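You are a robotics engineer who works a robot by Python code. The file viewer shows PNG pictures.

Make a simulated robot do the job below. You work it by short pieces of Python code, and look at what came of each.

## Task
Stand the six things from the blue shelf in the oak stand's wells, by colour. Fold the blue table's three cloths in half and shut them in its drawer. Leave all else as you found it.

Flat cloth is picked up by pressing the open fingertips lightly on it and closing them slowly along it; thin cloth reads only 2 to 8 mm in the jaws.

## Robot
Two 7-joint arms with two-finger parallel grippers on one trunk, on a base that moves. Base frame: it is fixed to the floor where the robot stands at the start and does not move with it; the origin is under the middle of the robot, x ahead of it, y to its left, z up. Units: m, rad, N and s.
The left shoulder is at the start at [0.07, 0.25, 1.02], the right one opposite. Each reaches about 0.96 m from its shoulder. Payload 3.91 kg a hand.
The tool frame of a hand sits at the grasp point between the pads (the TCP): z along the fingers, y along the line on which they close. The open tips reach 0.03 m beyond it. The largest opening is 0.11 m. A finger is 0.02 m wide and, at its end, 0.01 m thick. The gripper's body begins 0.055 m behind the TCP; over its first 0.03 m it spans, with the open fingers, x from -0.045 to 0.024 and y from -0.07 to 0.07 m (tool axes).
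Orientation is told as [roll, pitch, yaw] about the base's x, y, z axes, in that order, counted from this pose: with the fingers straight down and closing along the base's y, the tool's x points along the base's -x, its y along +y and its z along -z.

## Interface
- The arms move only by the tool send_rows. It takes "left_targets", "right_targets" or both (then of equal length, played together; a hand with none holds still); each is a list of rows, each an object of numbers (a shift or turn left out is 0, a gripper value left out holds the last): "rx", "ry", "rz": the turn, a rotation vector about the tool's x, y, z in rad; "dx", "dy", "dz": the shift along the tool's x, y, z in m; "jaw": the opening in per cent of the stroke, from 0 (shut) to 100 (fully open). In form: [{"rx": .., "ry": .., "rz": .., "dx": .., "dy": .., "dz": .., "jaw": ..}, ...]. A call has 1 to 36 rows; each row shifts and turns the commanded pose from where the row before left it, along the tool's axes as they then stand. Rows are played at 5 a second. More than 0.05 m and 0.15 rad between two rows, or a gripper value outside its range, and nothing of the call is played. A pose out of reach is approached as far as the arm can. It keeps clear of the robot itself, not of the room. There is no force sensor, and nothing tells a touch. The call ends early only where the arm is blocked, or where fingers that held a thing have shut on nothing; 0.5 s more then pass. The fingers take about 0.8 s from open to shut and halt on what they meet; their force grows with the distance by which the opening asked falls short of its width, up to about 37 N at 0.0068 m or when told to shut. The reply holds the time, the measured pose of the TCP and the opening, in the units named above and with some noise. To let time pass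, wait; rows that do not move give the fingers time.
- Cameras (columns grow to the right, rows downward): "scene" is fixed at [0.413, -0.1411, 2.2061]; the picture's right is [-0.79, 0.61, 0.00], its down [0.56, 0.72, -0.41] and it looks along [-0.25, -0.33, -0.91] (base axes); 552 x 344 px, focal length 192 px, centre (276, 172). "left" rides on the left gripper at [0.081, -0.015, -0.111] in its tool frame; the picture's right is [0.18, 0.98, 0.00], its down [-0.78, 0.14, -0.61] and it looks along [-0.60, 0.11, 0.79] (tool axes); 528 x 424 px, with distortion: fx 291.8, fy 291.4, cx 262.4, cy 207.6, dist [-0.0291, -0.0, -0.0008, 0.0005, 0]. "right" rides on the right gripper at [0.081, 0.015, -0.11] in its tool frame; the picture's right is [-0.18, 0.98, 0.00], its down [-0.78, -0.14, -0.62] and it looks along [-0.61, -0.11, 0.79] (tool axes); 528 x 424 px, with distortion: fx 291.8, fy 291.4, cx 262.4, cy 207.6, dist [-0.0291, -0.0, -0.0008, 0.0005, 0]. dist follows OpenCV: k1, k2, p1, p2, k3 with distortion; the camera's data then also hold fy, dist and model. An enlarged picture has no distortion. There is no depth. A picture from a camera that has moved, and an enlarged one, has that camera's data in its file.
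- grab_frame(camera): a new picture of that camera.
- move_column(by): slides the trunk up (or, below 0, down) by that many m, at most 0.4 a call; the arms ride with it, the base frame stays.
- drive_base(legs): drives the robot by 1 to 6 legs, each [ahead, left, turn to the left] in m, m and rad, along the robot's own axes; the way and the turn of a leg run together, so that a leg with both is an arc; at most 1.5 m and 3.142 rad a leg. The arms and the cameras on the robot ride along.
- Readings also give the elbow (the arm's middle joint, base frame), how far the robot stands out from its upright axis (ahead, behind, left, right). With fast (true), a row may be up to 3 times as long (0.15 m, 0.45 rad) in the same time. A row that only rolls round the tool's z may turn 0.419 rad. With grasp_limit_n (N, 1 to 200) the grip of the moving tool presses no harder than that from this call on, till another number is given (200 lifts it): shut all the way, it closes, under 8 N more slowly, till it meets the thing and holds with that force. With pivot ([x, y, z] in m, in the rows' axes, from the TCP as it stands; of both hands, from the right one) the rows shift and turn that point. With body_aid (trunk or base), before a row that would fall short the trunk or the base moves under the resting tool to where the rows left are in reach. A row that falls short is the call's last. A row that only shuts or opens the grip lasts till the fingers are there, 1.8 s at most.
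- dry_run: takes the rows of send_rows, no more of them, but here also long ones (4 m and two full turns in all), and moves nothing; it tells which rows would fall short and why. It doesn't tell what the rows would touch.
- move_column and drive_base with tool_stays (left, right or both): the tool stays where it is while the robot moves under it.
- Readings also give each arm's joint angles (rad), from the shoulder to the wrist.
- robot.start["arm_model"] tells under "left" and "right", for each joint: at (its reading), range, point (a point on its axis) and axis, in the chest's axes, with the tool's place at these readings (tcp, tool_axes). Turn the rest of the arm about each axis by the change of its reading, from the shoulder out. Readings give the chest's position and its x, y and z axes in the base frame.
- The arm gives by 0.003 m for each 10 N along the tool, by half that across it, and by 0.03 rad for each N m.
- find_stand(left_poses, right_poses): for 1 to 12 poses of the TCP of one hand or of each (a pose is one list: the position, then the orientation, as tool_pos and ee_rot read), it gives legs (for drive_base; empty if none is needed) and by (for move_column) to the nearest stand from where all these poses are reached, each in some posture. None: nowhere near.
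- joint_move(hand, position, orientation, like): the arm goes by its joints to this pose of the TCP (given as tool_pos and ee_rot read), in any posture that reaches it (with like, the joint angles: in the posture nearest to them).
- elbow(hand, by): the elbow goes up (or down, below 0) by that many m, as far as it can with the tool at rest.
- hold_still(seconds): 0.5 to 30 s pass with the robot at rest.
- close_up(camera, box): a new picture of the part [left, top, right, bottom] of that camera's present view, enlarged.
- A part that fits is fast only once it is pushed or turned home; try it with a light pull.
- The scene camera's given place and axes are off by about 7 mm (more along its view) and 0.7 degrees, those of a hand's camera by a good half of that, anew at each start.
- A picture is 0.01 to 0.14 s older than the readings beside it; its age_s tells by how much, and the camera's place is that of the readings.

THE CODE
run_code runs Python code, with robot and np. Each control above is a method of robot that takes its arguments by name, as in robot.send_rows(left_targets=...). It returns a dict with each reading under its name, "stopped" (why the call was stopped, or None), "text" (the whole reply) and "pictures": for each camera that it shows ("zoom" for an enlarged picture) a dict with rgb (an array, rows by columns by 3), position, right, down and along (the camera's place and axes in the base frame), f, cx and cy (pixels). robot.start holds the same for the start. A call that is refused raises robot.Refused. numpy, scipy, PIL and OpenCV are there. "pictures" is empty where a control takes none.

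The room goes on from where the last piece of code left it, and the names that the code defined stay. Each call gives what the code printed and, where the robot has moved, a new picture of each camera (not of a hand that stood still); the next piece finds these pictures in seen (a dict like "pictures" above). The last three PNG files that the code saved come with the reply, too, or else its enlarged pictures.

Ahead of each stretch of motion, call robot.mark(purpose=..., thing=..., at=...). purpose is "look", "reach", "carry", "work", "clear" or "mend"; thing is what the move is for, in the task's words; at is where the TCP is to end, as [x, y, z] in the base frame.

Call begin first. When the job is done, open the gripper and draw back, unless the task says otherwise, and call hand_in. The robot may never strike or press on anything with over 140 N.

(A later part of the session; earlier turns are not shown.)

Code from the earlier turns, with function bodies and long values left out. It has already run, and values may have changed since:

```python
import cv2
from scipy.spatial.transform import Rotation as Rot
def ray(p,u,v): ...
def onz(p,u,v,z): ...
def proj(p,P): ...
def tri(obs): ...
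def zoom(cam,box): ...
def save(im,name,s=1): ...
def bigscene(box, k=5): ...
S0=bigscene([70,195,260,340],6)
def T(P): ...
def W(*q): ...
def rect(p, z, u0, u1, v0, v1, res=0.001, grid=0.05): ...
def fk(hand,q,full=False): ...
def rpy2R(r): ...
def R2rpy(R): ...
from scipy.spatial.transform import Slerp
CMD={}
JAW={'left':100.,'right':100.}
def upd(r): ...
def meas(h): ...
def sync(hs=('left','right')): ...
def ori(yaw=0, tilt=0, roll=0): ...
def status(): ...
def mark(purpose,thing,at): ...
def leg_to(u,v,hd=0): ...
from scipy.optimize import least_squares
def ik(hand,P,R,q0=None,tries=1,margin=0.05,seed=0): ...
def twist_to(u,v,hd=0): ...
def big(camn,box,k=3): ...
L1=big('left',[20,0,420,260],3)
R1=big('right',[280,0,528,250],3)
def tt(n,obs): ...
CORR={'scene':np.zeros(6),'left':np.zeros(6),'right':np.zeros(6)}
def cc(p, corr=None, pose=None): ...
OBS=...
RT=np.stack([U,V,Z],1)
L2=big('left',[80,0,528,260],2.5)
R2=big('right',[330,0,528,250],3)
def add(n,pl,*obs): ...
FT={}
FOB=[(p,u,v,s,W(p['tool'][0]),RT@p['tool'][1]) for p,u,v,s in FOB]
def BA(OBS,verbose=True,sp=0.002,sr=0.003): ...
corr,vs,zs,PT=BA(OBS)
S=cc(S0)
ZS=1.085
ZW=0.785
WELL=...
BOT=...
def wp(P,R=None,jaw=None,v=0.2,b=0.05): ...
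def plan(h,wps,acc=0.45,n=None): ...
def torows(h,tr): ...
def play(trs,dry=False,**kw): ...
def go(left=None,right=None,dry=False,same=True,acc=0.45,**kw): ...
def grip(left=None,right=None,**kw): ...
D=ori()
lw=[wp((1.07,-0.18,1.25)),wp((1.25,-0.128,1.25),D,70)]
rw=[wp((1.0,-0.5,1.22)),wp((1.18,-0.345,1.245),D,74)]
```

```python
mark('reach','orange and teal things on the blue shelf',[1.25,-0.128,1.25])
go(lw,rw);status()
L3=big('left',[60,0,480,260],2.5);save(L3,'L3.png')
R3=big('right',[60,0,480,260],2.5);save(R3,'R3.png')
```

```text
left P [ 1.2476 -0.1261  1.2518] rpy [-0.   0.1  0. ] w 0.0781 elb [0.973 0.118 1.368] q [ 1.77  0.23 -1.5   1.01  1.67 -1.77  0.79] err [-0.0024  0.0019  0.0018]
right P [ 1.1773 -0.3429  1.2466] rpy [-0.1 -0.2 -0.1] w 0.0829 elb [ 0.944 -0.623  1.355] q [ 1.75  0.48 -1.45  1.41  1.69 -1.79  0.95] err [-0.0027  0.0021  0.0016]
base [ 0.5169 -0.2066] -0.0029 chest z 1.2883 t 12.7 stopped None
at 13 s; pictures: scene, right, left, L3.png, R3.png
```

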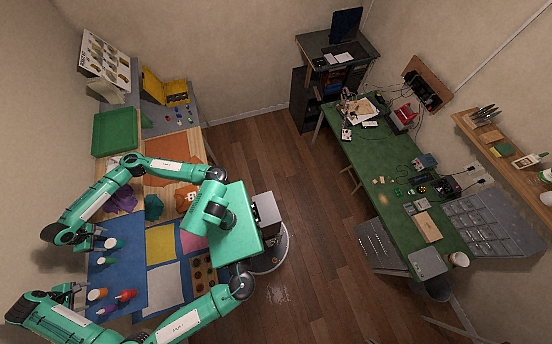

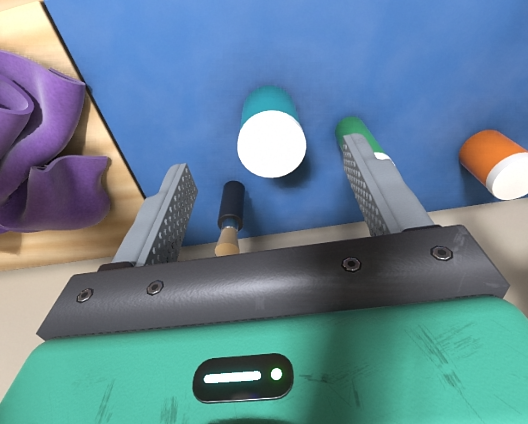

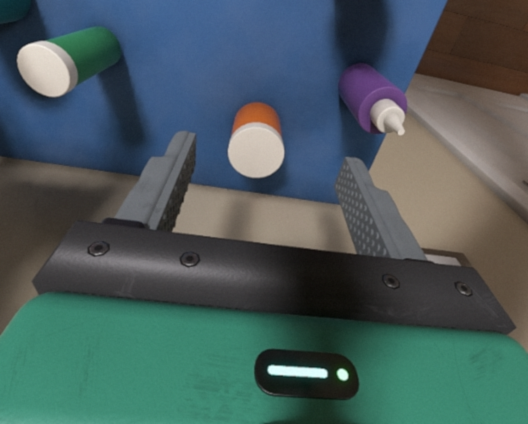

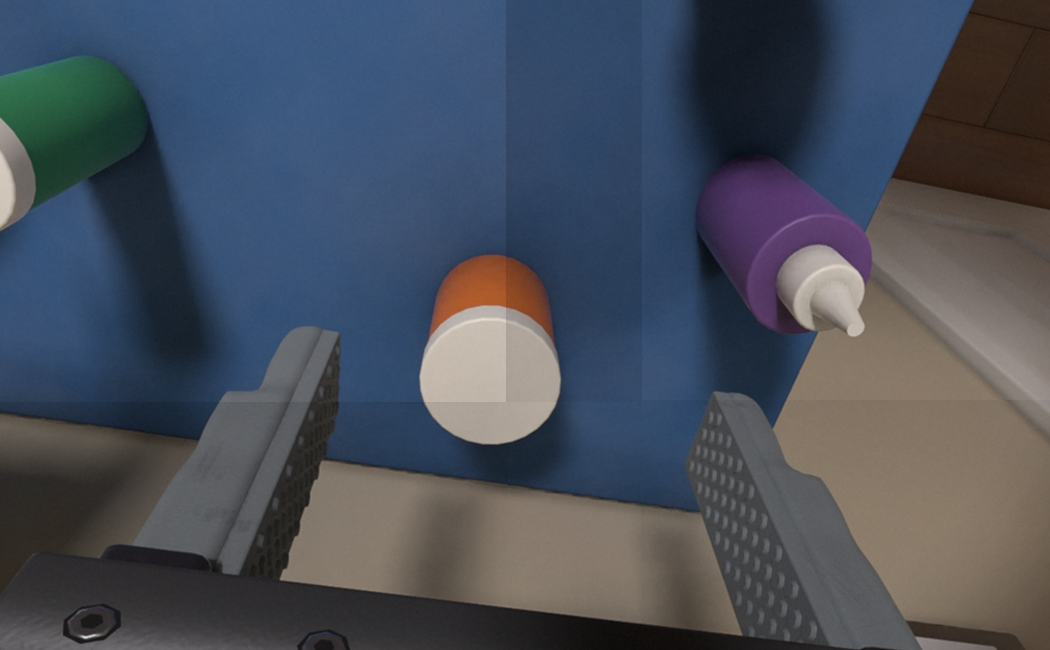

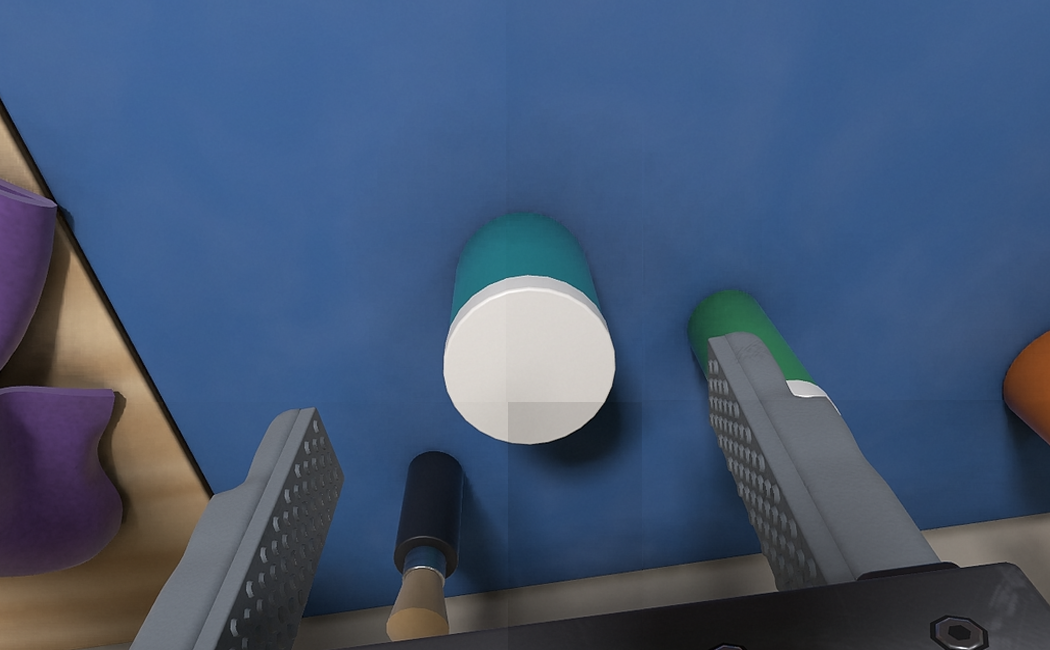

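```python
from scipy.ndimage import map_coordinates,gaussian_filter
def circ(c,r,z,ang): return np.stack([c[0]+r*np.cos(ang),c[1]+r*np.sin(ang),np.full(len(ang),z)],1)
def arc(cam,c,which,half=70,n=40):
    o=T(cam['position']);a0=np.arctan2(o[1]-c[1],o[0]-c[0])
    if which=='all': return np.linspace(0,2*np.pi,n*2,endpoint=False)
    if which=='far': a0+=np.pi
    return a0+np.radians(np.linspace(-half,half,n))
def edges(cam,c,r,z,ang,sr=8,thr=2.5):
    im=gaussian_filter(cam['rgb'].astype(float),(1,1,0))
    p=proj(cam,W(circ(c,r,z,ang)));p2=proj(cam,W(circ(c,r*1.01,z,ang)));n=p2-p;n/=np.linalg.norm(n,axis=1)[:,None]
    ts=np.arange(-sr,sr+0.01,0.25);out=[]
    for a,b in zip(p,n):
        q=a+ts[:,None]*b
        if q.min()<1 or q[:,0].max()>im.shape[1]-2 or q[:,1].max()>im.shape[0]-2: continue
        s=np.stack([map_coordinates(im[...,k],[q[:,1]-0.5,q[:,0]-0.5],order=1) for k in range(3)],1)
        g=gaussian_filter(np.linalg.norm(np.gradient(s,axis=0),axis=1)*4,2);i=np.argmax(g)
        if 1<i<len(ts)-2 and g[i]>thr: out.append(q[i])
    return np.array(out)
def fitc(cam,c,r,z,which='all',half=70,srs=(14,7,4),fixr=False,ang=None):
    c=np.array(c[:2],float)
    for sr in srs:
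        E=edges(cam,c,r,z,arc(cam,c,which,half) if ang is None else ang,sr)
        Q=np.array([T(onz(cam,u,v,z))[:2] for u,v in E])
        f=lambda x:np.linalg.norm(Q-x[:2],axis=1)-(r if fixr else x[2])
        s=least_squares(f,[c[0],c[1],r],loss='cauchy',f_scale=0.0003);c=s.x[:2];r=r if fixr else s.x[2]
    return c,r,E,float(np.median(np.abs(s.fun)))
def draw(cam,items,name,s=1,crop=None):
    im=cv2.resize(cam['rgb'],None,fx=s,fy=s,interpolation=cv2.INTER_CUBIC) if s!=1 else cam['rgb'].copy()
    for it in items:
        if isinstance(it,np.ndarray):
            for q in it: cv2.circle(im,(int(q[0]*s),int(q[1]*s)),1,(255,255,0),-1)
        else:
            c,r,z=it[:3];p=proj(cam,W(circ(c,r,z,np.linspace(0,2*np.pi,80))))*s-0.5
            cv2.polylines(im,[np.round(p*16).astype(np.int32)],True,it[3] if len(it)>3 else (0,255,255),1,cv2.LINE_AA,4)
    if crop: im=im[int(crop[1]*s):int(crop[3]*s),int(crop[0]*s):int(crop[2]*s)]
    save(im,name);return im
for nm,cam,ns in(('a.png',cc(L3),['orange','purple','green']),('b.png',cc(R3),['teal','black','green']),('c.png',S,list(BOT))):
    it=[]
    for n in ns:
        u,v,d,h=BOT[n]
        c,r,E,e=fitc(cam,(u,v),d/2,ZS,'near',65);print(nm,n,'base',c,round(2*r,4),len(E),round(e,5));it+=[(c,r,ZS),E]
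        if n in('orange','teal'):
            for z in (ZS+h-0.005,ZS+h,ZS+h+0.005):
                c2,r2,E2,e=fitc(cam,(u,v),d/2+0.0005,z,'far',110);print('   top',round(z-ZS,3),c2,round(2*r2,4),round(e,5))
            it+=[(c2,r2,z)]
    draw(cam,it,nm)
```

```text
a.png orange base [ 1.2839 -0.1289] 0.045 40 2e-05
   top 0.055 [ 1.2866 -0.1284] 0.0473 2e-05
   top 0.06 [ 1.284  -0.1288] 0.0462 1e-05
   top 0.065 [ 1.2815 -0.1291] 0.0452 2e-05
a.png purple base [ 1.2298 -0.048 ] 0.0303 40 0.00014
a.png green base [ 1.2391 -0.2705] 0.0359 33 0.00012
b.png teal base [ 1.1987 -0.3426] 0.0499 40 7e-05
   top 0.071 [ 1.1995 -0.3419] 0.0517 8e-05
   top 0.076 [ 1.1969 -0.3416] 0.0504 7e-05
   top 0.081 [ 1.2057 -0.341 ] 0.0478 0.00023
b.png black base [ 1.279  -0.3972] 0.025 40 0.0
b.png green base [ 1.2312 -0.2681] 0.0289 40 1e-05
c.png purple base [ 1.2292 -0.0453] 0.0351 34 6e-05
c.png red base [ 1.1417 -0.0772] 0.0388 40 1e-05
c.png orange base [ 1.2815 -0.1269] 0.0439 40 2e-05
   top 0.055 [ 1.2841 -0.1273] 0.0455 2e-05
   top 0.06 [ 1.2801 -0.1267] 0.0453 2e-05
   top 0.065 [ 1.2762 -0.1261] 0.0451 3e-05
c.png green base [ 1.2345 -0.2636] 0.0292 40 1e-05
c.png teal base [ 1.2019 -0.3387] 0.0504 40 5e-05
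   top 0.071 [ 1.2036 -0.3395] 0.0515 2e-05
   top 0.076 [ 1.1999 -0.3379] 0.0513 6e-05
   top 0.081 [ 1.1963 -0.3363] 0.0511 0.00017
c.png black base [ 1.2812 -0.3927] 0.0247 36 0.00011
at 13 s; pictures: a.png, b.png, c.png
```

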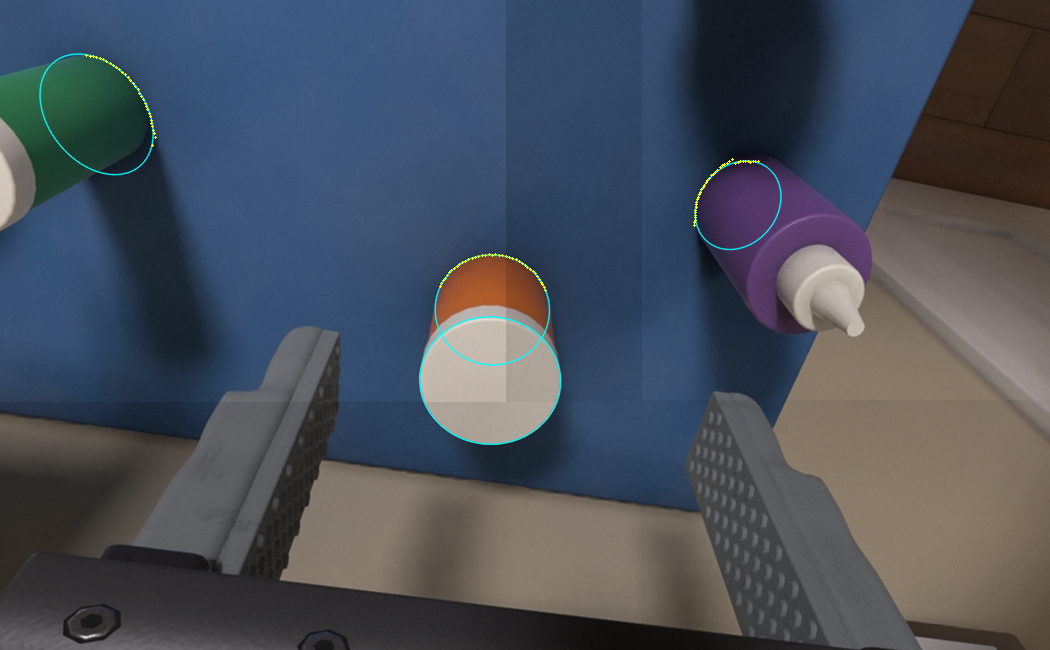

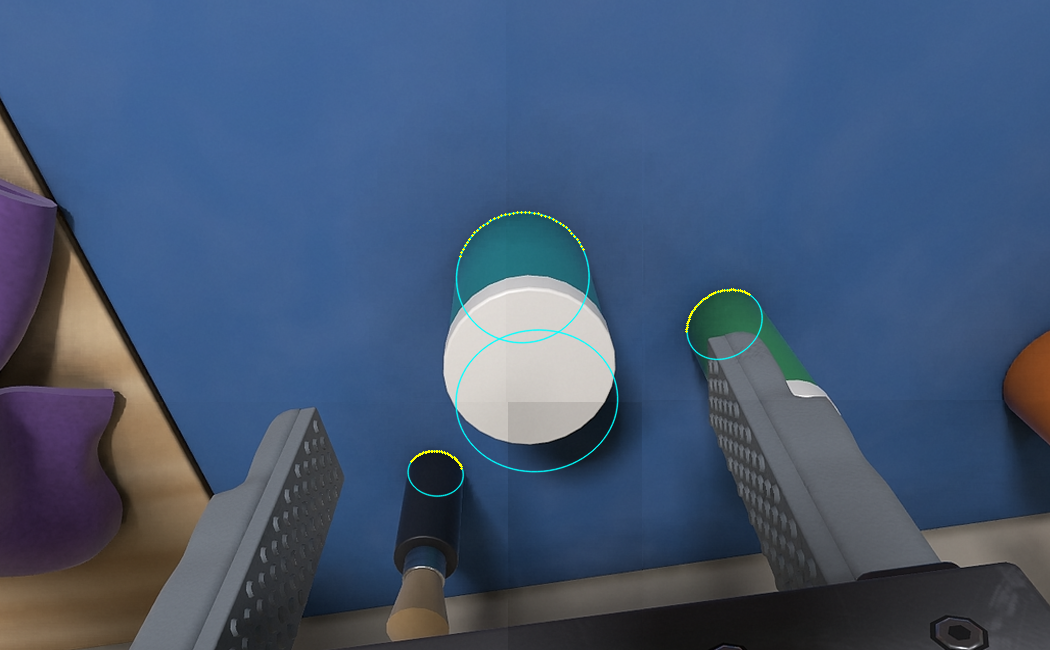

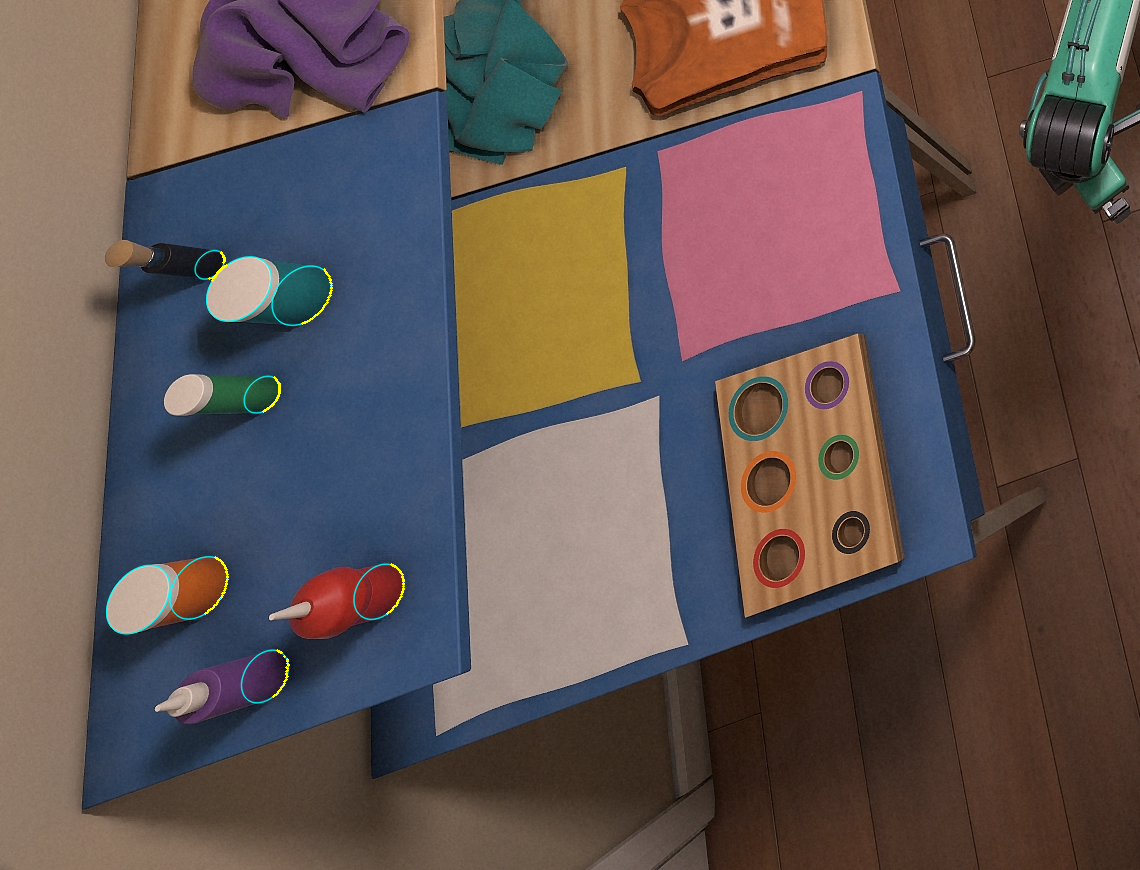

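```python
def rebase(hs=('left','right')):
    # shift the commanded place onto the reading (free air only)
    for h in hs: CMD[h]=(meas(h)[0],CMD[h][1])
rebase()
mark('reach','orange and teal things on the blue shelf',[1.284,-0.1288,1.148])
lw=[wp((1.284,-0.1288,1.205),b=0.03),wp((1.284,-0.1288,1.148),v=0.1)]
rw=[wp((1.1985,-0.3422,1.21),b=0.03),wp((1.1985,-0.3422,1.155),v=0.1)]
go(lw,rw);status()
L4=big('left',[130,40,400,260],3);R4=big('right',[130,40,400,260],3)
for nm,cam,n,c in(('a.png',cc(L4),'orange',(1.284,-0.1288)),('b.png',cc(R4),'teal',(1.1985,-0.3422))):
    c,r,E,e=fitc(cam,c,BOT[n][2]/2,ZS,'near',65,srs=(20,8,4));print(n,c,2*r,e);draw(cam,[(c,r,ZS),E,(c,r,ZS+BOT[n][3])],nm)
```

```text
left P [ 1.2834 -0.1291  1.1474] rpy [-0.1 -0.1 -0.1] w 0.0781 elb [0.983 0.098 1.317] q [ 1.64  0.18 -1.55  0.89  1.6  -1.63  0.71] err [-0.0006 -0.0003 -0.0006]
right P [ 1.1988 -0.3426  1.155 ] rpy [-0.  -0.2  0.1] w 0.0829 elb [ 0.95  -0.62   1.312] q [ 1.63  0.48 -1.51  1.39  1.6  -1.66  0.91] err [ 0.0003 -0.0004  0.    ]
base [ 0.5169 -0.2066] -0.0029 chest z 1.289 t 14.4 stopped None
orange [ 1.2857 -0.128 ] 0.04603115373881469 4.389104068521464e-05
teal [ 1.1971 -0.3415] 0.049962614957653424 4.781898686988077e-05
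at 14 s; pictures: scene, right, left, a.png, b.png
```

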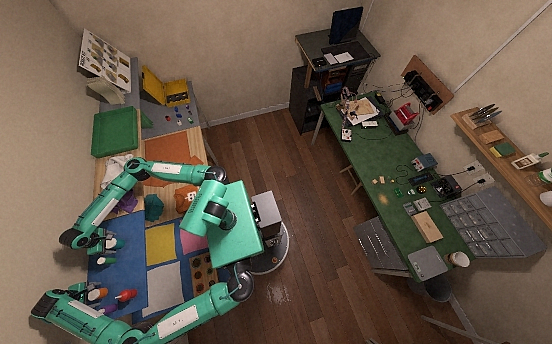

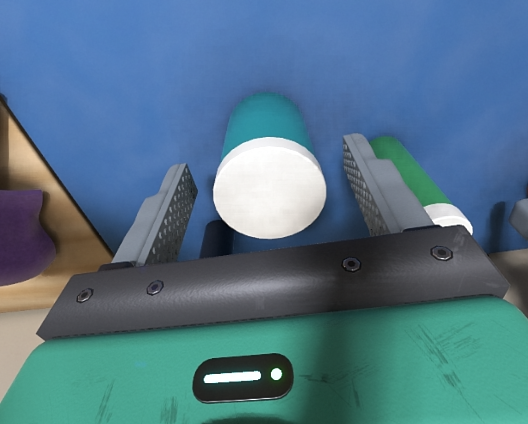

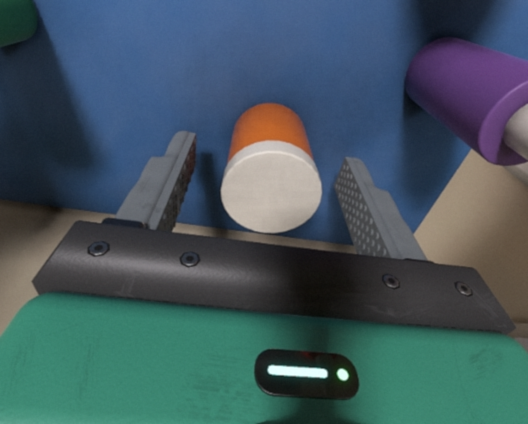

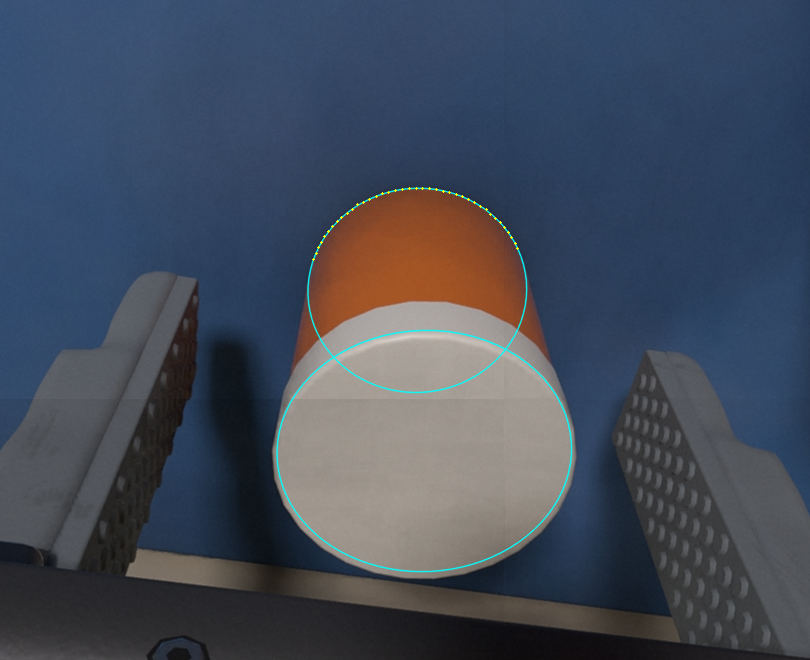

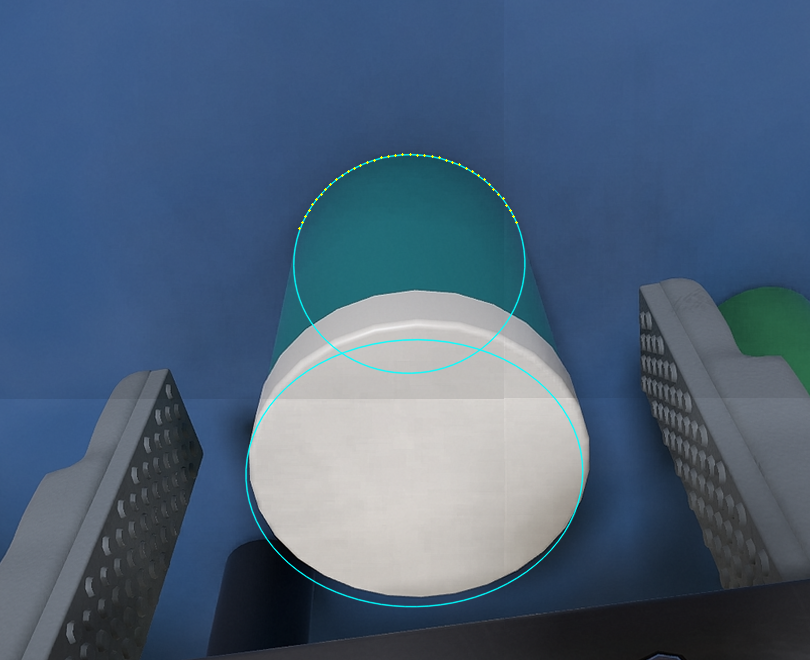

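```python
grip(0,0,grasp_limit_n=15);status()
L5=big('left',[130,40,400,260],3);R5=big('right',[130,40,400,260],3)
for nm,cam,n,c in(('a.png',cc(L5),'orange',(1.284,-0.1288)),('b.png',cc(R5),'teal',(1.1985,-0.3422))):
    c,r,E,e=fitc(cam,c,BOT[n][2]/2,ZS,'near',65,srs=(20,8,4));print(n,c,2*r,e);draw(cam,[(c,r,ZS),E,(c,r,ZS+BOT[n][3])],nm)
it=[];cam=cc(L1)
for n,(u,v,d) in WELL.items():
    c,r,E,e=fitc(cam,(u,v),d/2+0.0063,ZW,'all',srs=(5,4,3));print(n,c,round(2*r,4),round(e,5));it+=[(c,r,ZW)]
save(cam['rgb'][250:530,620:1020],'c.png',3)
```

```text
left P [ 1.284  -0.1292  1.1481] rpy [ 0.   0.  -0.1] w 0.044 elb [0.984 0.096 1.317] q [ 1.64  0.18 -1.55  0.88  1.6  -1.63  0.7 ] err [ 0.     -0.0004  0.0001]
right P [ 1.1985 -0.3436  1.1551] rpy [0.1 0.  0.1] w 0.0498 elb [ 0.95  -0.622  1.312] q [ 1.63  0.48 -1.51  1.39  1.6  -1.66  0.91] err [ 0.     -0.0014  0.0001]
base [ 0.5169 -0.2066] -0.0029 chest z 1.2889 t 16.8 stopped None
orange [ 1.2852 -0.1282] 0.04603142855249381 4.464146034746305e-05
teal [ 1.1972 -0.3434] 0.05014839823448984 4.836105681908093e-05
red [0.934  0.0061] 0.054 1e-05
orange [ 0.9336 -0.0696] 0.0591 1e-05
teal [ 0.9333 -0.1452] 0.0649 1e-05
black [0.8553 0.005 ] 0.0348 0.00024
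green [ 0.8572 -0.0691] 0.0439 0.0
purple [ 0.8568 -0.1449] 0.0491 0.0
at 17 s; pictures: scene, right, left, a.png, b.png, c.png
```

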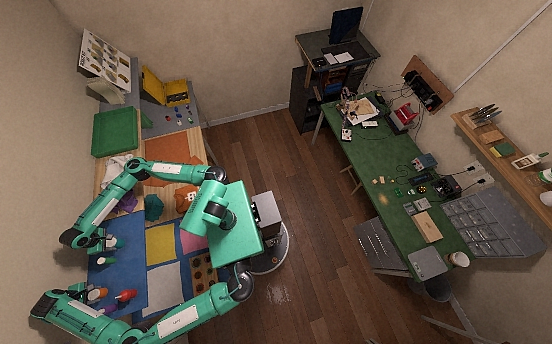

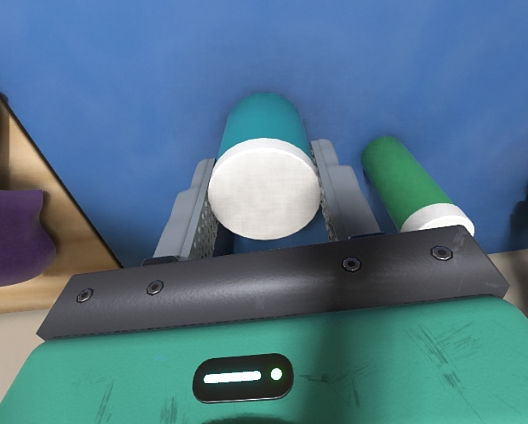

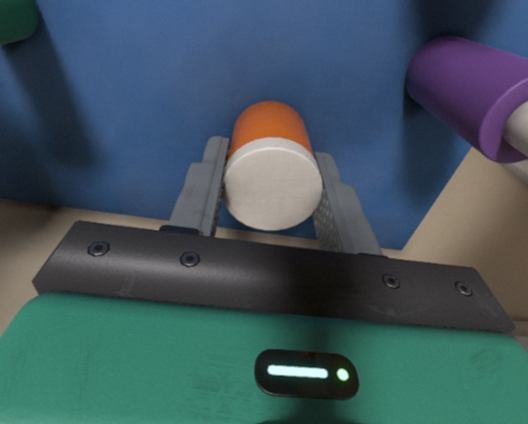

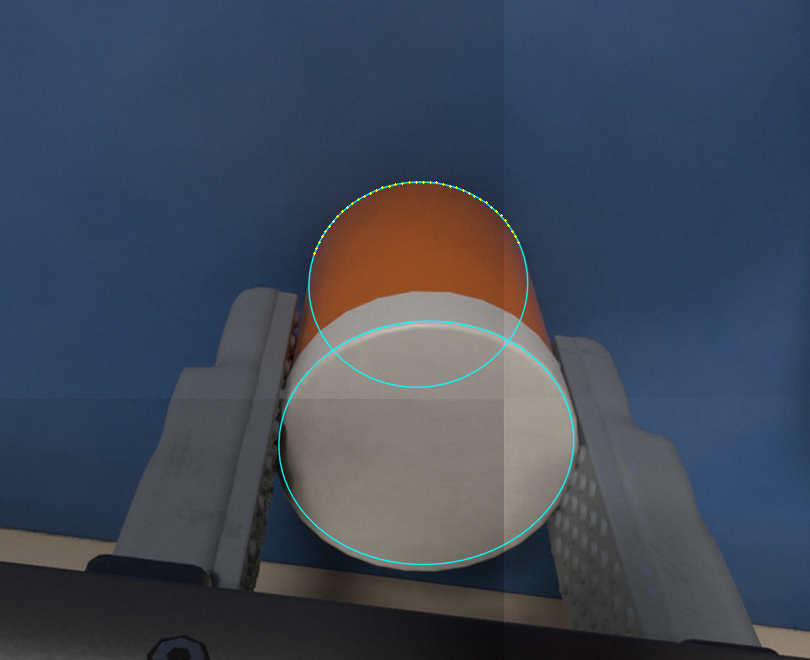

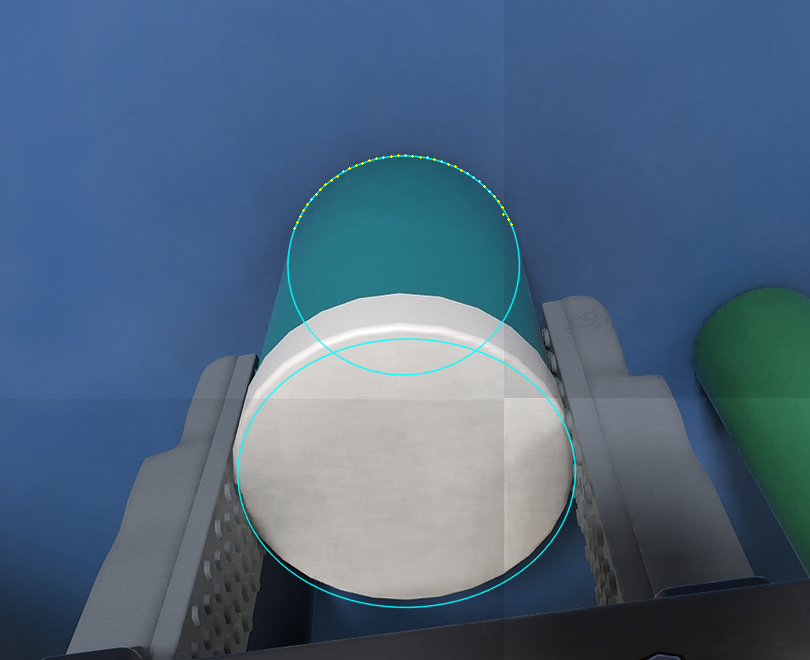

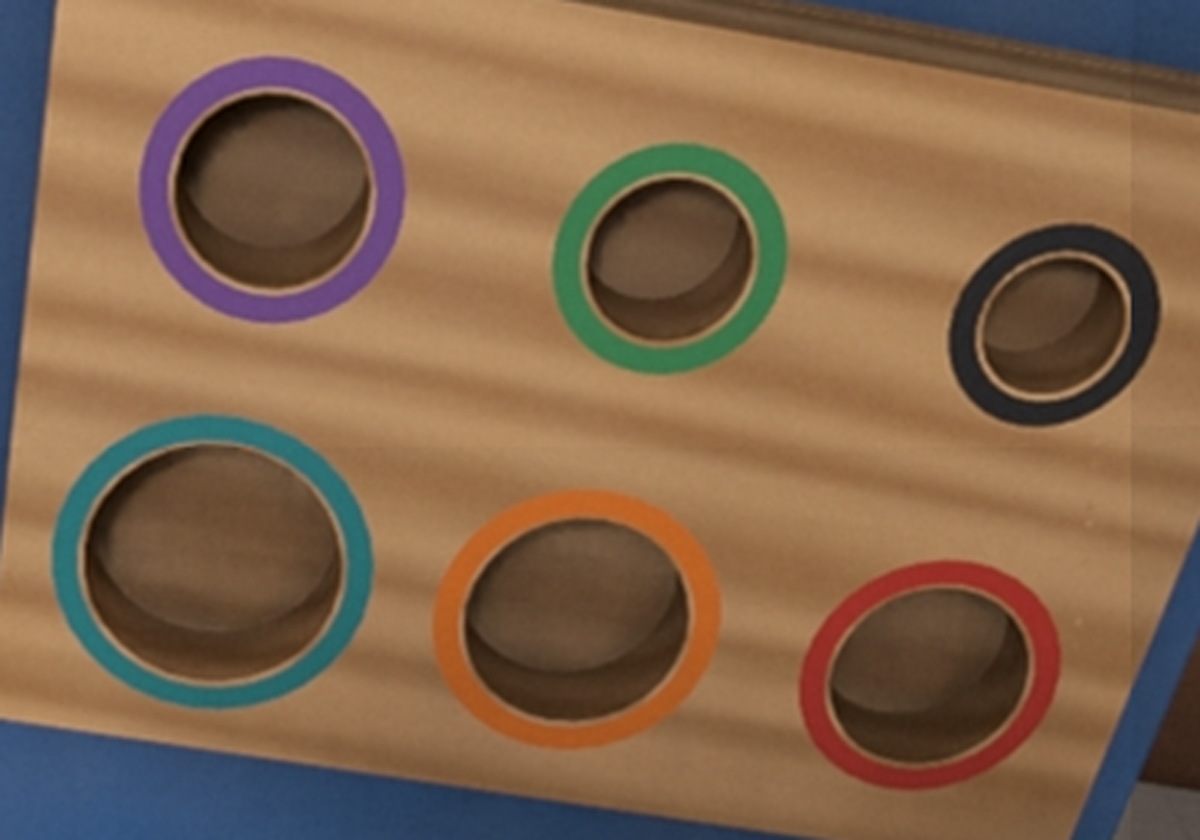

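```python
def fit2(views,c,r,z,which,half):
    # joint fit of one level circle in several views; each view may shift sideways a little, so that size gives the depth
    Es=[]
    for cam in views:
        c1,r1,E,e=fitc(cam,c,r,z,which,half,srs=(20,8,4));Es.append(E)
    def f(x):
        out=[]
        for i,(cam,E) in enumerate(zip(views,Es)):
            Q=np.array([T(onz(cam,u,v,x[0]))[:2] for u,v in E]);out+=list((np.linalg.norm(Q-x[2+2*i:4+2*i],axis=1)-x[1])/0.0001)
        C=x[2:].reshape(-1,2);out+=list(((C-C.mean(0))/0.0007).ravel())
        return np.array(out)
    s=least_squares(f,np.r_[z,r,np.tile(c,len(views))],loss='soft_l1',x_scale=0.001)
    return s.x[0],2*s.x[1],s.x[2:].reshape(-1,2)
print('orange lid',fit2([cc(L3),cc(L4)],(1.284,-0.1285),0.023,ZS+0.06,'far',100))
print('orange base',fit2([cc(L3),cc(L4)],(1.284,-0.1285),0.0225,ZS,'near',70))
print('teal lid',fit2([cc(R3),cc(R4)],(1.198,-0.342),0.0256,ZS+0.073,'far',100))
print('teal base',fit2([cc(R3),cc(R4)],(1.198,-0.342),0.025,ZS,'near',70))
lw=[wp((1.28,-0.135,1.19),v=0.12,b=0.02),wp((1.2,-0.172,1.19)),wp((1.08,-0.172,1.19)),wp((0.95,-0.12,1.19),b=0.07),wp((0.915,-0.0705,0.96))]
rw=[wp((1.195,-0.345,1.19),v=0.12,b=0.02),wp((1.08,-0.39,1.19)),wp((0.94,-0.39,1.19),b=0.07),wp((0.89,-0.31,0.98))]
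go(lw,rw,dry=True)
```

```text
orange lid (np.float64(1.151070109349648), np.float64(0.04488894026227927), array([[ 1.281 , -0.1292],
       [ 1.2823, -0.1288]]))
orange base (np.float64(1.0959354593359911), np.float64(0.04312334461555156), array([[ 1.2794, -0.1295],
       [ 1.2807, -0.1292]]))
teal lid (np.float64(1.1585123183351351), np.float64(0.050943148704857805), array([[ 1.1983, -0.3418],
       [ 1.1968, -0.3407]]))
teal base (np.float64(1.0881957307651362), np.float64(0.049155444025663284), array([[ 1.1974, -0.3425],
       [ 1.1957, -0.3412]]))
19 rows; dry: every row is in reach
at 17 s; pictures: scene
```

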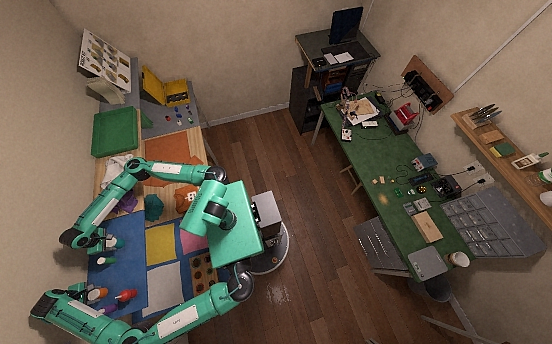

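```python
mark('carry','orange and teal things',[0.915,-0.0705,0.96])
go(lw,rw);status()
L6=big('left',[80,0,460,260],3);R6=big('right',[200,0,528,260],3)
save(L6,'a.png');save(R6,'b.png')
```

```text
left P [ 0.9158 -0.0715  0.9587] rpy [ 0.1 -0.1 -0.1] w 0.044 elb [0.895 0.292 1.218] q [ 1.35  0.71 -1.78  2.24  1.22 -1.41  1.58] err [ 0.0008 -0.001  -0.0013]
right P [ 0.8902 -0.3108  0.9798] rpy [ 0.   0.1 -0.1] w 0.0498 elb [ 0.908 -0.679  1.211] q [ 1.34  0.64 -1.72  2.3   1.24 -1.48  1.68] err [ 0.0002 -0.0008 -0.0002]
base [ 0.5169 -0.2066] -0.0029 chest z 1.2895 t 21.6 stopped None
at 22 s; pictures: scene, right, left, a.png, b.png
```

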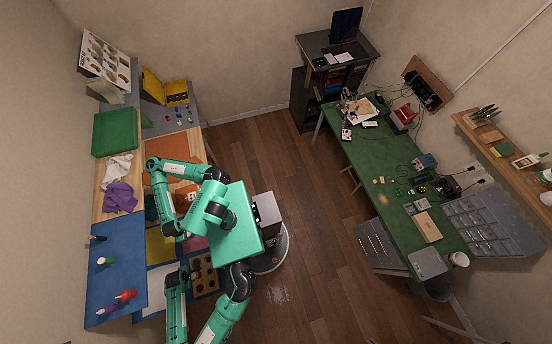

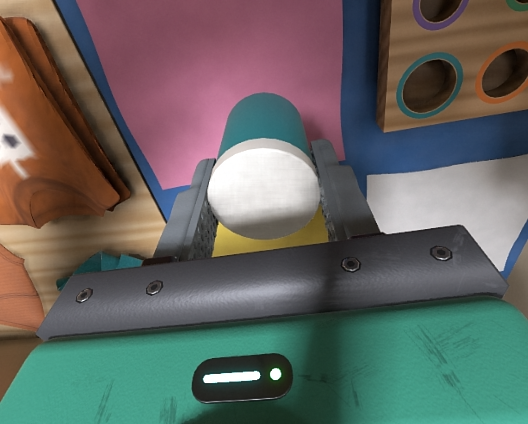

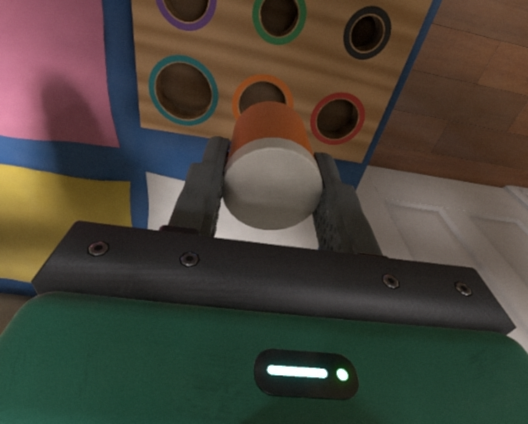

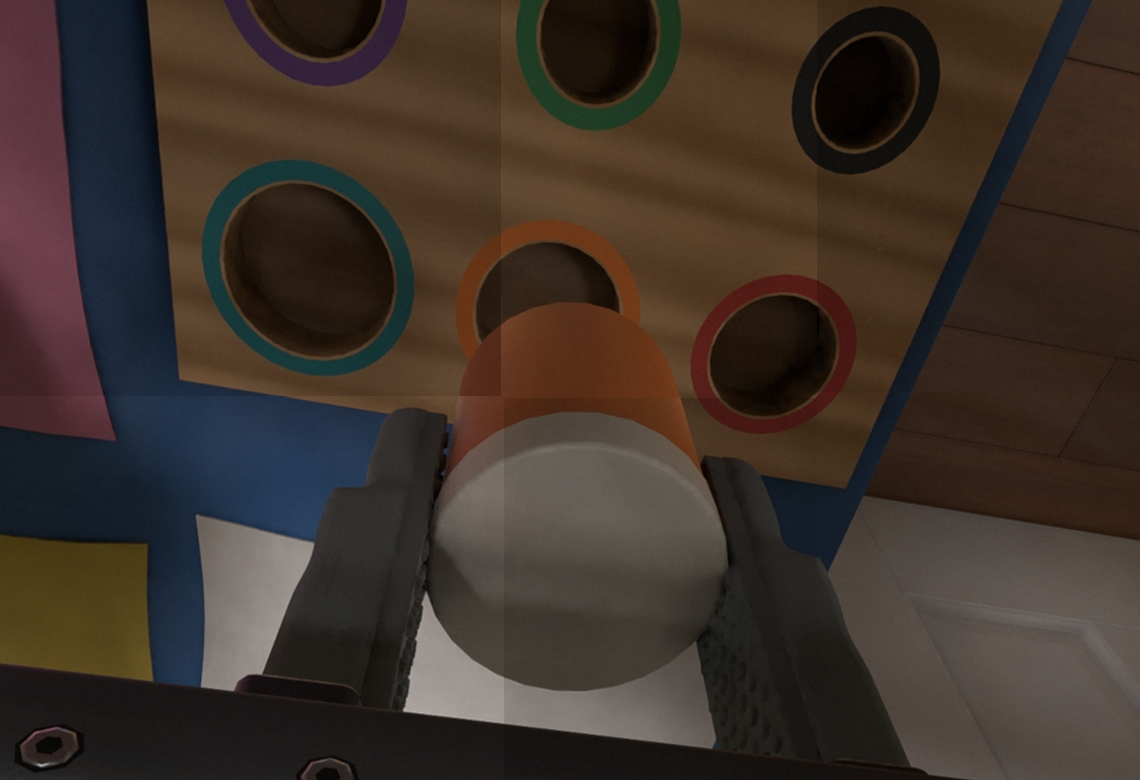

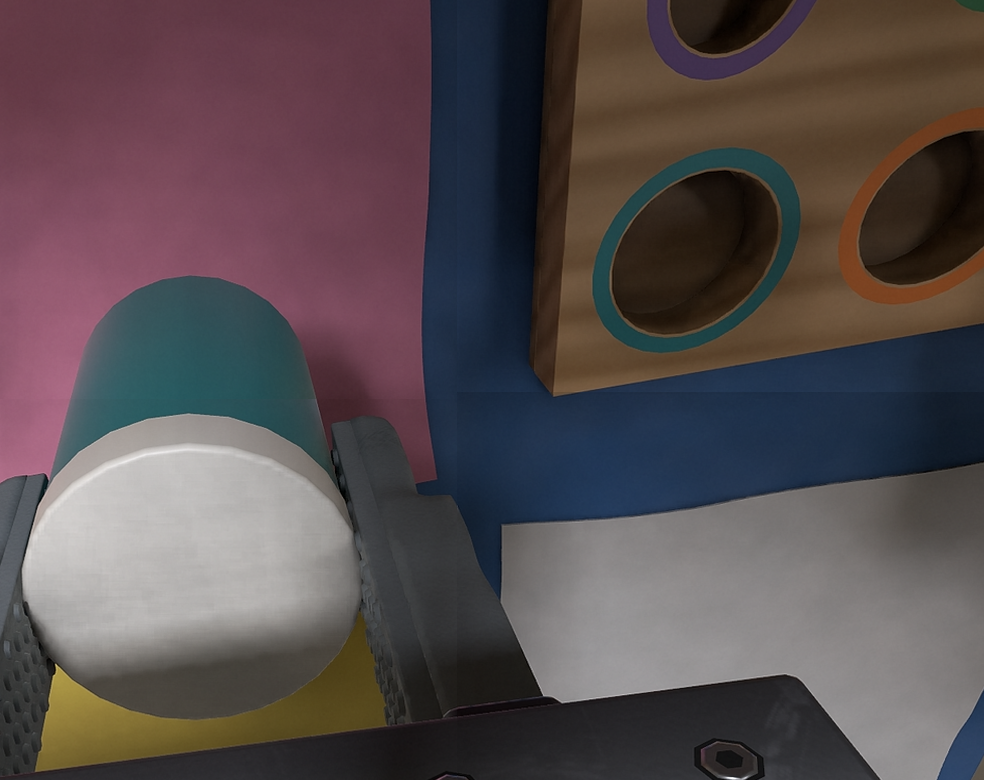

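```python
RO={'red':0.027,'orange':0.02955,'teal':0.03245,'black':0.02,'green':0.02195,'purple':0.02455}
def ringpts(cam,n,c,z,mask=None,sr=14):
    # outer edge of the colour ring, by colour change from ring to oak
    im=gaussian_filter(cam['rgb'].astype(float),(0.8,0.8,0))+3
    ang=np.linspace(0,2*np.pi,72,endpoint=False);r=RO[n]
    p=proj(cam,W(circ(c,r,z,ang)));pin=proj(cam,W(circ(c,r-0.0025,z,ang)));out=[]
    for a,b in zip(p,pin):
        d=a-b;ts=np.linspace(-0.8,0.9,69);q=a+ts[:,None]*d
        if q.min()<2 or q[:,0].max()>im.shape[1]-3 or q[:,1].max()>im.shape[0]-3: continue
        if mask is not None and mask(a): continue
        s=np.log(np.stack([map_coordinates(im[...,k],[q[:,1]-0.5,q[:,0]-0.5],order=1) for k in range(3)],1))
        s=np.exp(s);a0,a1=s[:8].mean(0),s[-8:].mean(0)
        if np.linalg.norm(np.log(a0/a1))<0.15: continue
        t=(s-a0)@(a1-a0)/np.sum((a1-a0)**2);k=np.where((t[:-1]<0.5)&(t[1:]>=0.5))[0]
        if len(k)!=1: continue
        k=k[0];out.append(q[k]+(q[k+1]-q[k])*(0.5-t[k])/(t[k+1]-t[k]))
    return np.array(out).reshape(-1,2)
def backp(cam,E,z):
    x=(E[:,0]-cam['cx'])/cam['f'];y=(E[:,1]-cam['cy'])/cam['f']
    d=cam['along']+x[:,None]*cam['right']+y[:,None]*cam['down'];o=cam['position']
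    return T(o+d*((z-o[2])/d[:,2])[:,None])[:,:2]
LAY={n:np.array([(0.0766 if n in('red','orange','teal') else 0),{'red':1,'black':1,'orange':0,'green':0,'teal':-1,'purple':-1}[n]*0.0755]) for n in RO}
def fitstand(cam,names,x0=(0.856,-0.070,0.785,-0.006),mask=None,name=None,its=4,search=True):
    x=np.array(x0,float)
    cen=lambda x,n:x[:2]+Rot.from_euler('z',x[3]).as_matrix()[:2,:2]@LAY[n]
    if search:
        best=None
        for du in np.arange(-0.006,0.0061,0.002):
            for dv in np.arange(-0.006,0.0061,0.002):
                y=x+[du,dv,0,0];im=cam['rgb'].astype(float)+3;sc=0
                for n in names:
                    ang=np.linspace(0,2*np.pi,36,endpoint=False)
                    g=[]
                    for rr in(RO[n]-0.0025,RO[n]+0.002):
                        q=proj(cam,W(circ(cen(y,n),rr,y[2],ang)));g.append(np.log(np.stack([map_coordinates(im[...,k],[q[:,1],q[:,0]],order=1,mode='nearest') for k in range(3)],1)))
                    dd=g[0]-g[1];dd-=dd.mean(1,keepdims=True)
                    sc+=np.linalg.norm(dd.mean(0))
                if best is None or sc>best[0]: best=(sc,y)
        x=best[1]
    for it in range(its):
        Es={n:ringpts(cam,n,cen(x,n),x[2],mask) for n in names}
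        f=lambda x:np.r_[np.concatenate([np.linalg.norm(backp(cam,E,x[2])-cen(x,n),axis=1)-RO[n] for n,E in Es.items() if len(E)]),(x[3]-x0[3])*0.02]
        s=least_squares(f,x,loss='cauchy',f_scale=0.0002,x_scale=0.001);x=s.x
    print('stand',x,'med',np.median(np.abs(s.fun)).round(5),{n:len(E) for n,E in Es.items()})
    if name: draw(cam,[(cen(x,n),RO[n],x[2]) for n in names]+list(Es.values()),name)
    return x,{n:cen(x,n) for n in RO}
x,cs=fitstand(cc(L1),list(RO),name='c.png')
for n in RO:
    E=ringpts(cc(L1),n,cs[n],x[2]);Q=backp(cc(L1),E,x[2]);s=least_squares(lambda y:np.linalg.norm(Q-y[:2],axis=1)-y[2],np.r_[cs[n],RO[n]],loss='cauchy',f_scale=0.0002);print(n,s.x-np.r_[cs[n],RO[n]])
x6,c6=fitstand(cc(L6),list(RO),name='a.png',mask=lambda a:a[1]>300 and 440<a[0]<680)
print(c6['orange'])
x6r,c6r=fitstand(cc(R6),['teal','purple','orange'],name='b.png');print(c6r['teal'])
```

```text
stand [ 0.8568 -0.0693  0.7856 -0.0049] med 9e-05 {'red': 72, 'orange': 72, 'teal': 72, 'black': 72, 'green': 72, 'purple': 72}
red [-0.0001  0.     -0.    ]
orange [-0.0001 -0.     -0.    ]
teal [-0.0001 -0.0001 -0.    ]
black [ 0.0001  0.0002 -0.0001]
green [ 0.0001  0.     -0.    ]
purple [ 0.0001 -0.0001 -0.    ]
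stand [ 0.8584 -0.0705  0.7872 -0.0066] med 7e-05 {'red': 72, 'orange': 31, 'teal': 72, 'black': 65, 'green': 43, 'purple': 31}
[ 0.935 -0.071]
stand [ 0.8509 -0.0724  0.7857 -0.0015] med 0.0001 {'teal': 72, 'purple': 30, 'orange': 44}
[ 0.9274 -0.1481]
at 22 s; pictures: c.png, a.png, b.png
```

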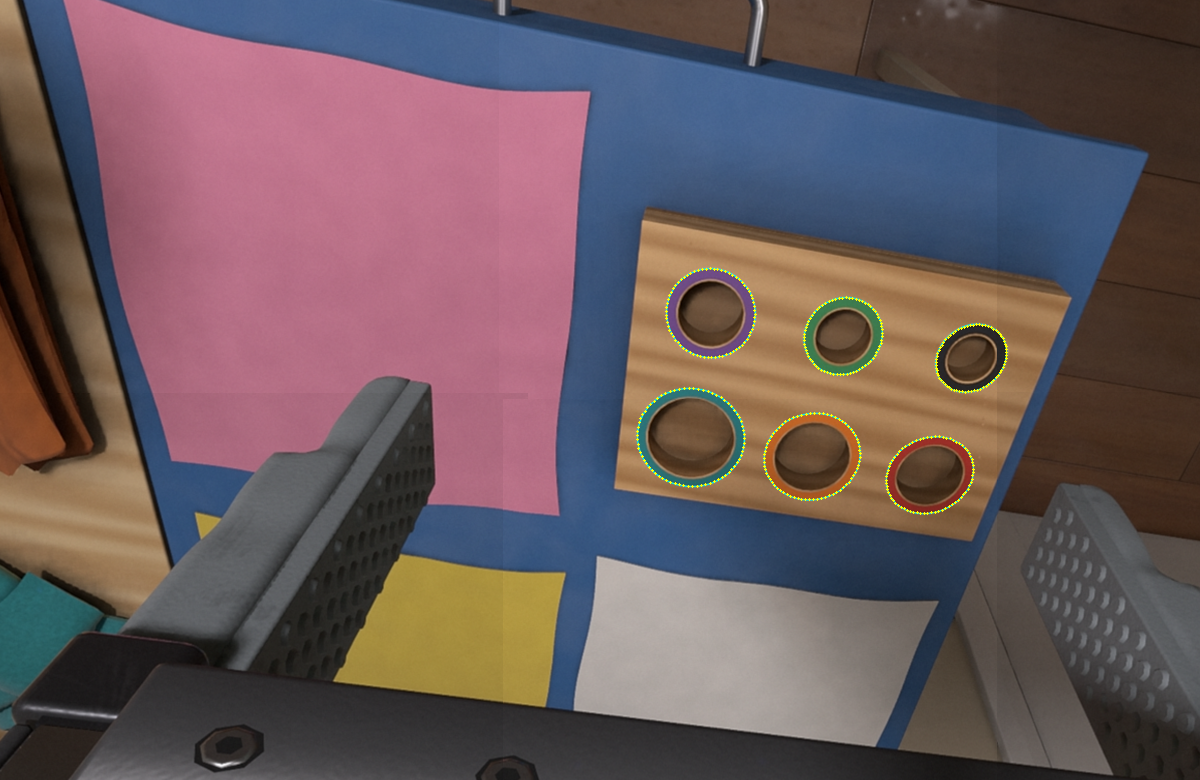

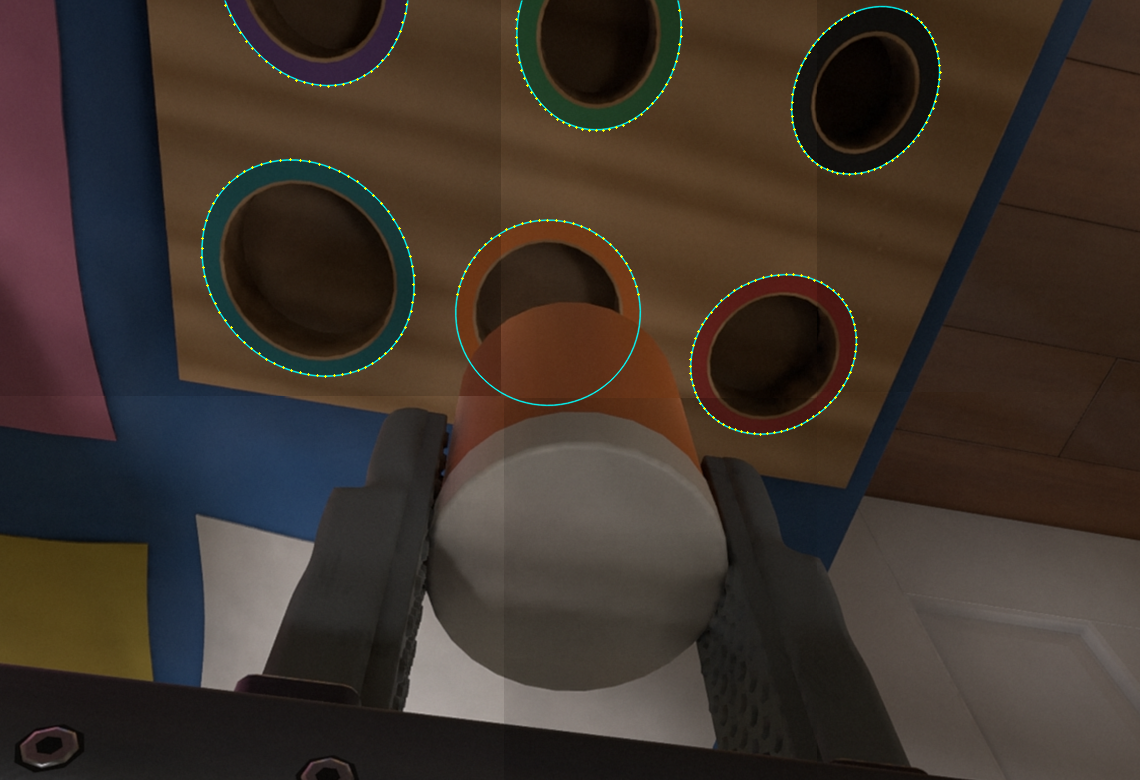

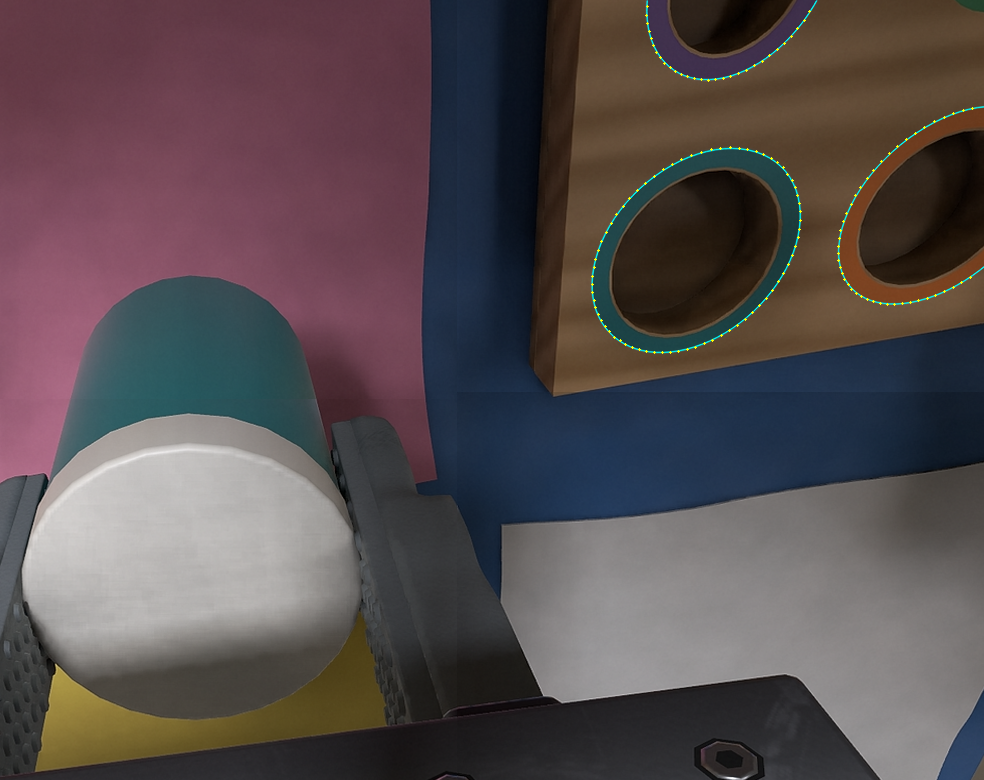

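```python
def held(cam,r,dz,off=(0,0),half=72,name=None,srs=(20,8,4)):
    P=cam['tool'][0];c=cc(cam);z=P[2]-dz
    c1,r1,E,e=fitc(c,P[:2]+off,r,z,'near',half,srs=srs)
    s=least_squares(lambda x:np.linalg.norm(backp(c,E,x[2])-x[:2],axis=1)-r,np.r_[c1,z],loss='cauchy',f_scale=0.0002,x_scale=0.001)
    print('held: at dz',dz,'off',c1-P[:2],'d',round(2*r1,4),'| with d fixed: off',s.x-P,'n',len(E),round(e,5))
    if name: draw(c,[(c1,r1,z),E],name)
    return s.x-P
for cam in (L5,L6): held(cam,0.02175,0.056)
for cam in (R5,R6): held(cam,0.02475,0.068)
for cam,h,r in((L6,0.003,0.02255),(R6,0.0035,0.0255)):
    P=cam['tool'][0];c1,r1,E,e=fitc(cc(cam),P[:2],r,P[2]+h,'far',70,srs=(20,8,4));print('lid',c1-P[:2],2*r1,e)
```

```text
held: at dz 0.056 off [-0.0021  0.0003] d 0.0441 | with d fixed: off [-0.0031  0.     -0.0538] n 40 4e-05
held: at dz 0.056 off [-0.0018  0.0004] d 0.044 | with d fixed: off [-0.0027  0.0002 -0.054 ] n 40 4e-05
held: at dz 0.068 off [-0.0023  0.0004] d 0.0496 | with d fixed: off [-0.0024  0.0004 -0.0677] n 40 5e-05
held: at dz 0.068 off [-0.0025  0.0003] d 0.0495 | with d fixed: off [-0.0025  0.0003 -0.0681] n 40 4e-05
lid [-0.002   0.0003] 0.044749553216877264 4.586214873614908e-05
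lid [-0.0019 -0.0002] 0.05170108728259559 6.257536247921552e-05
at 22 s; pictures: none, as the robot has not moved
```

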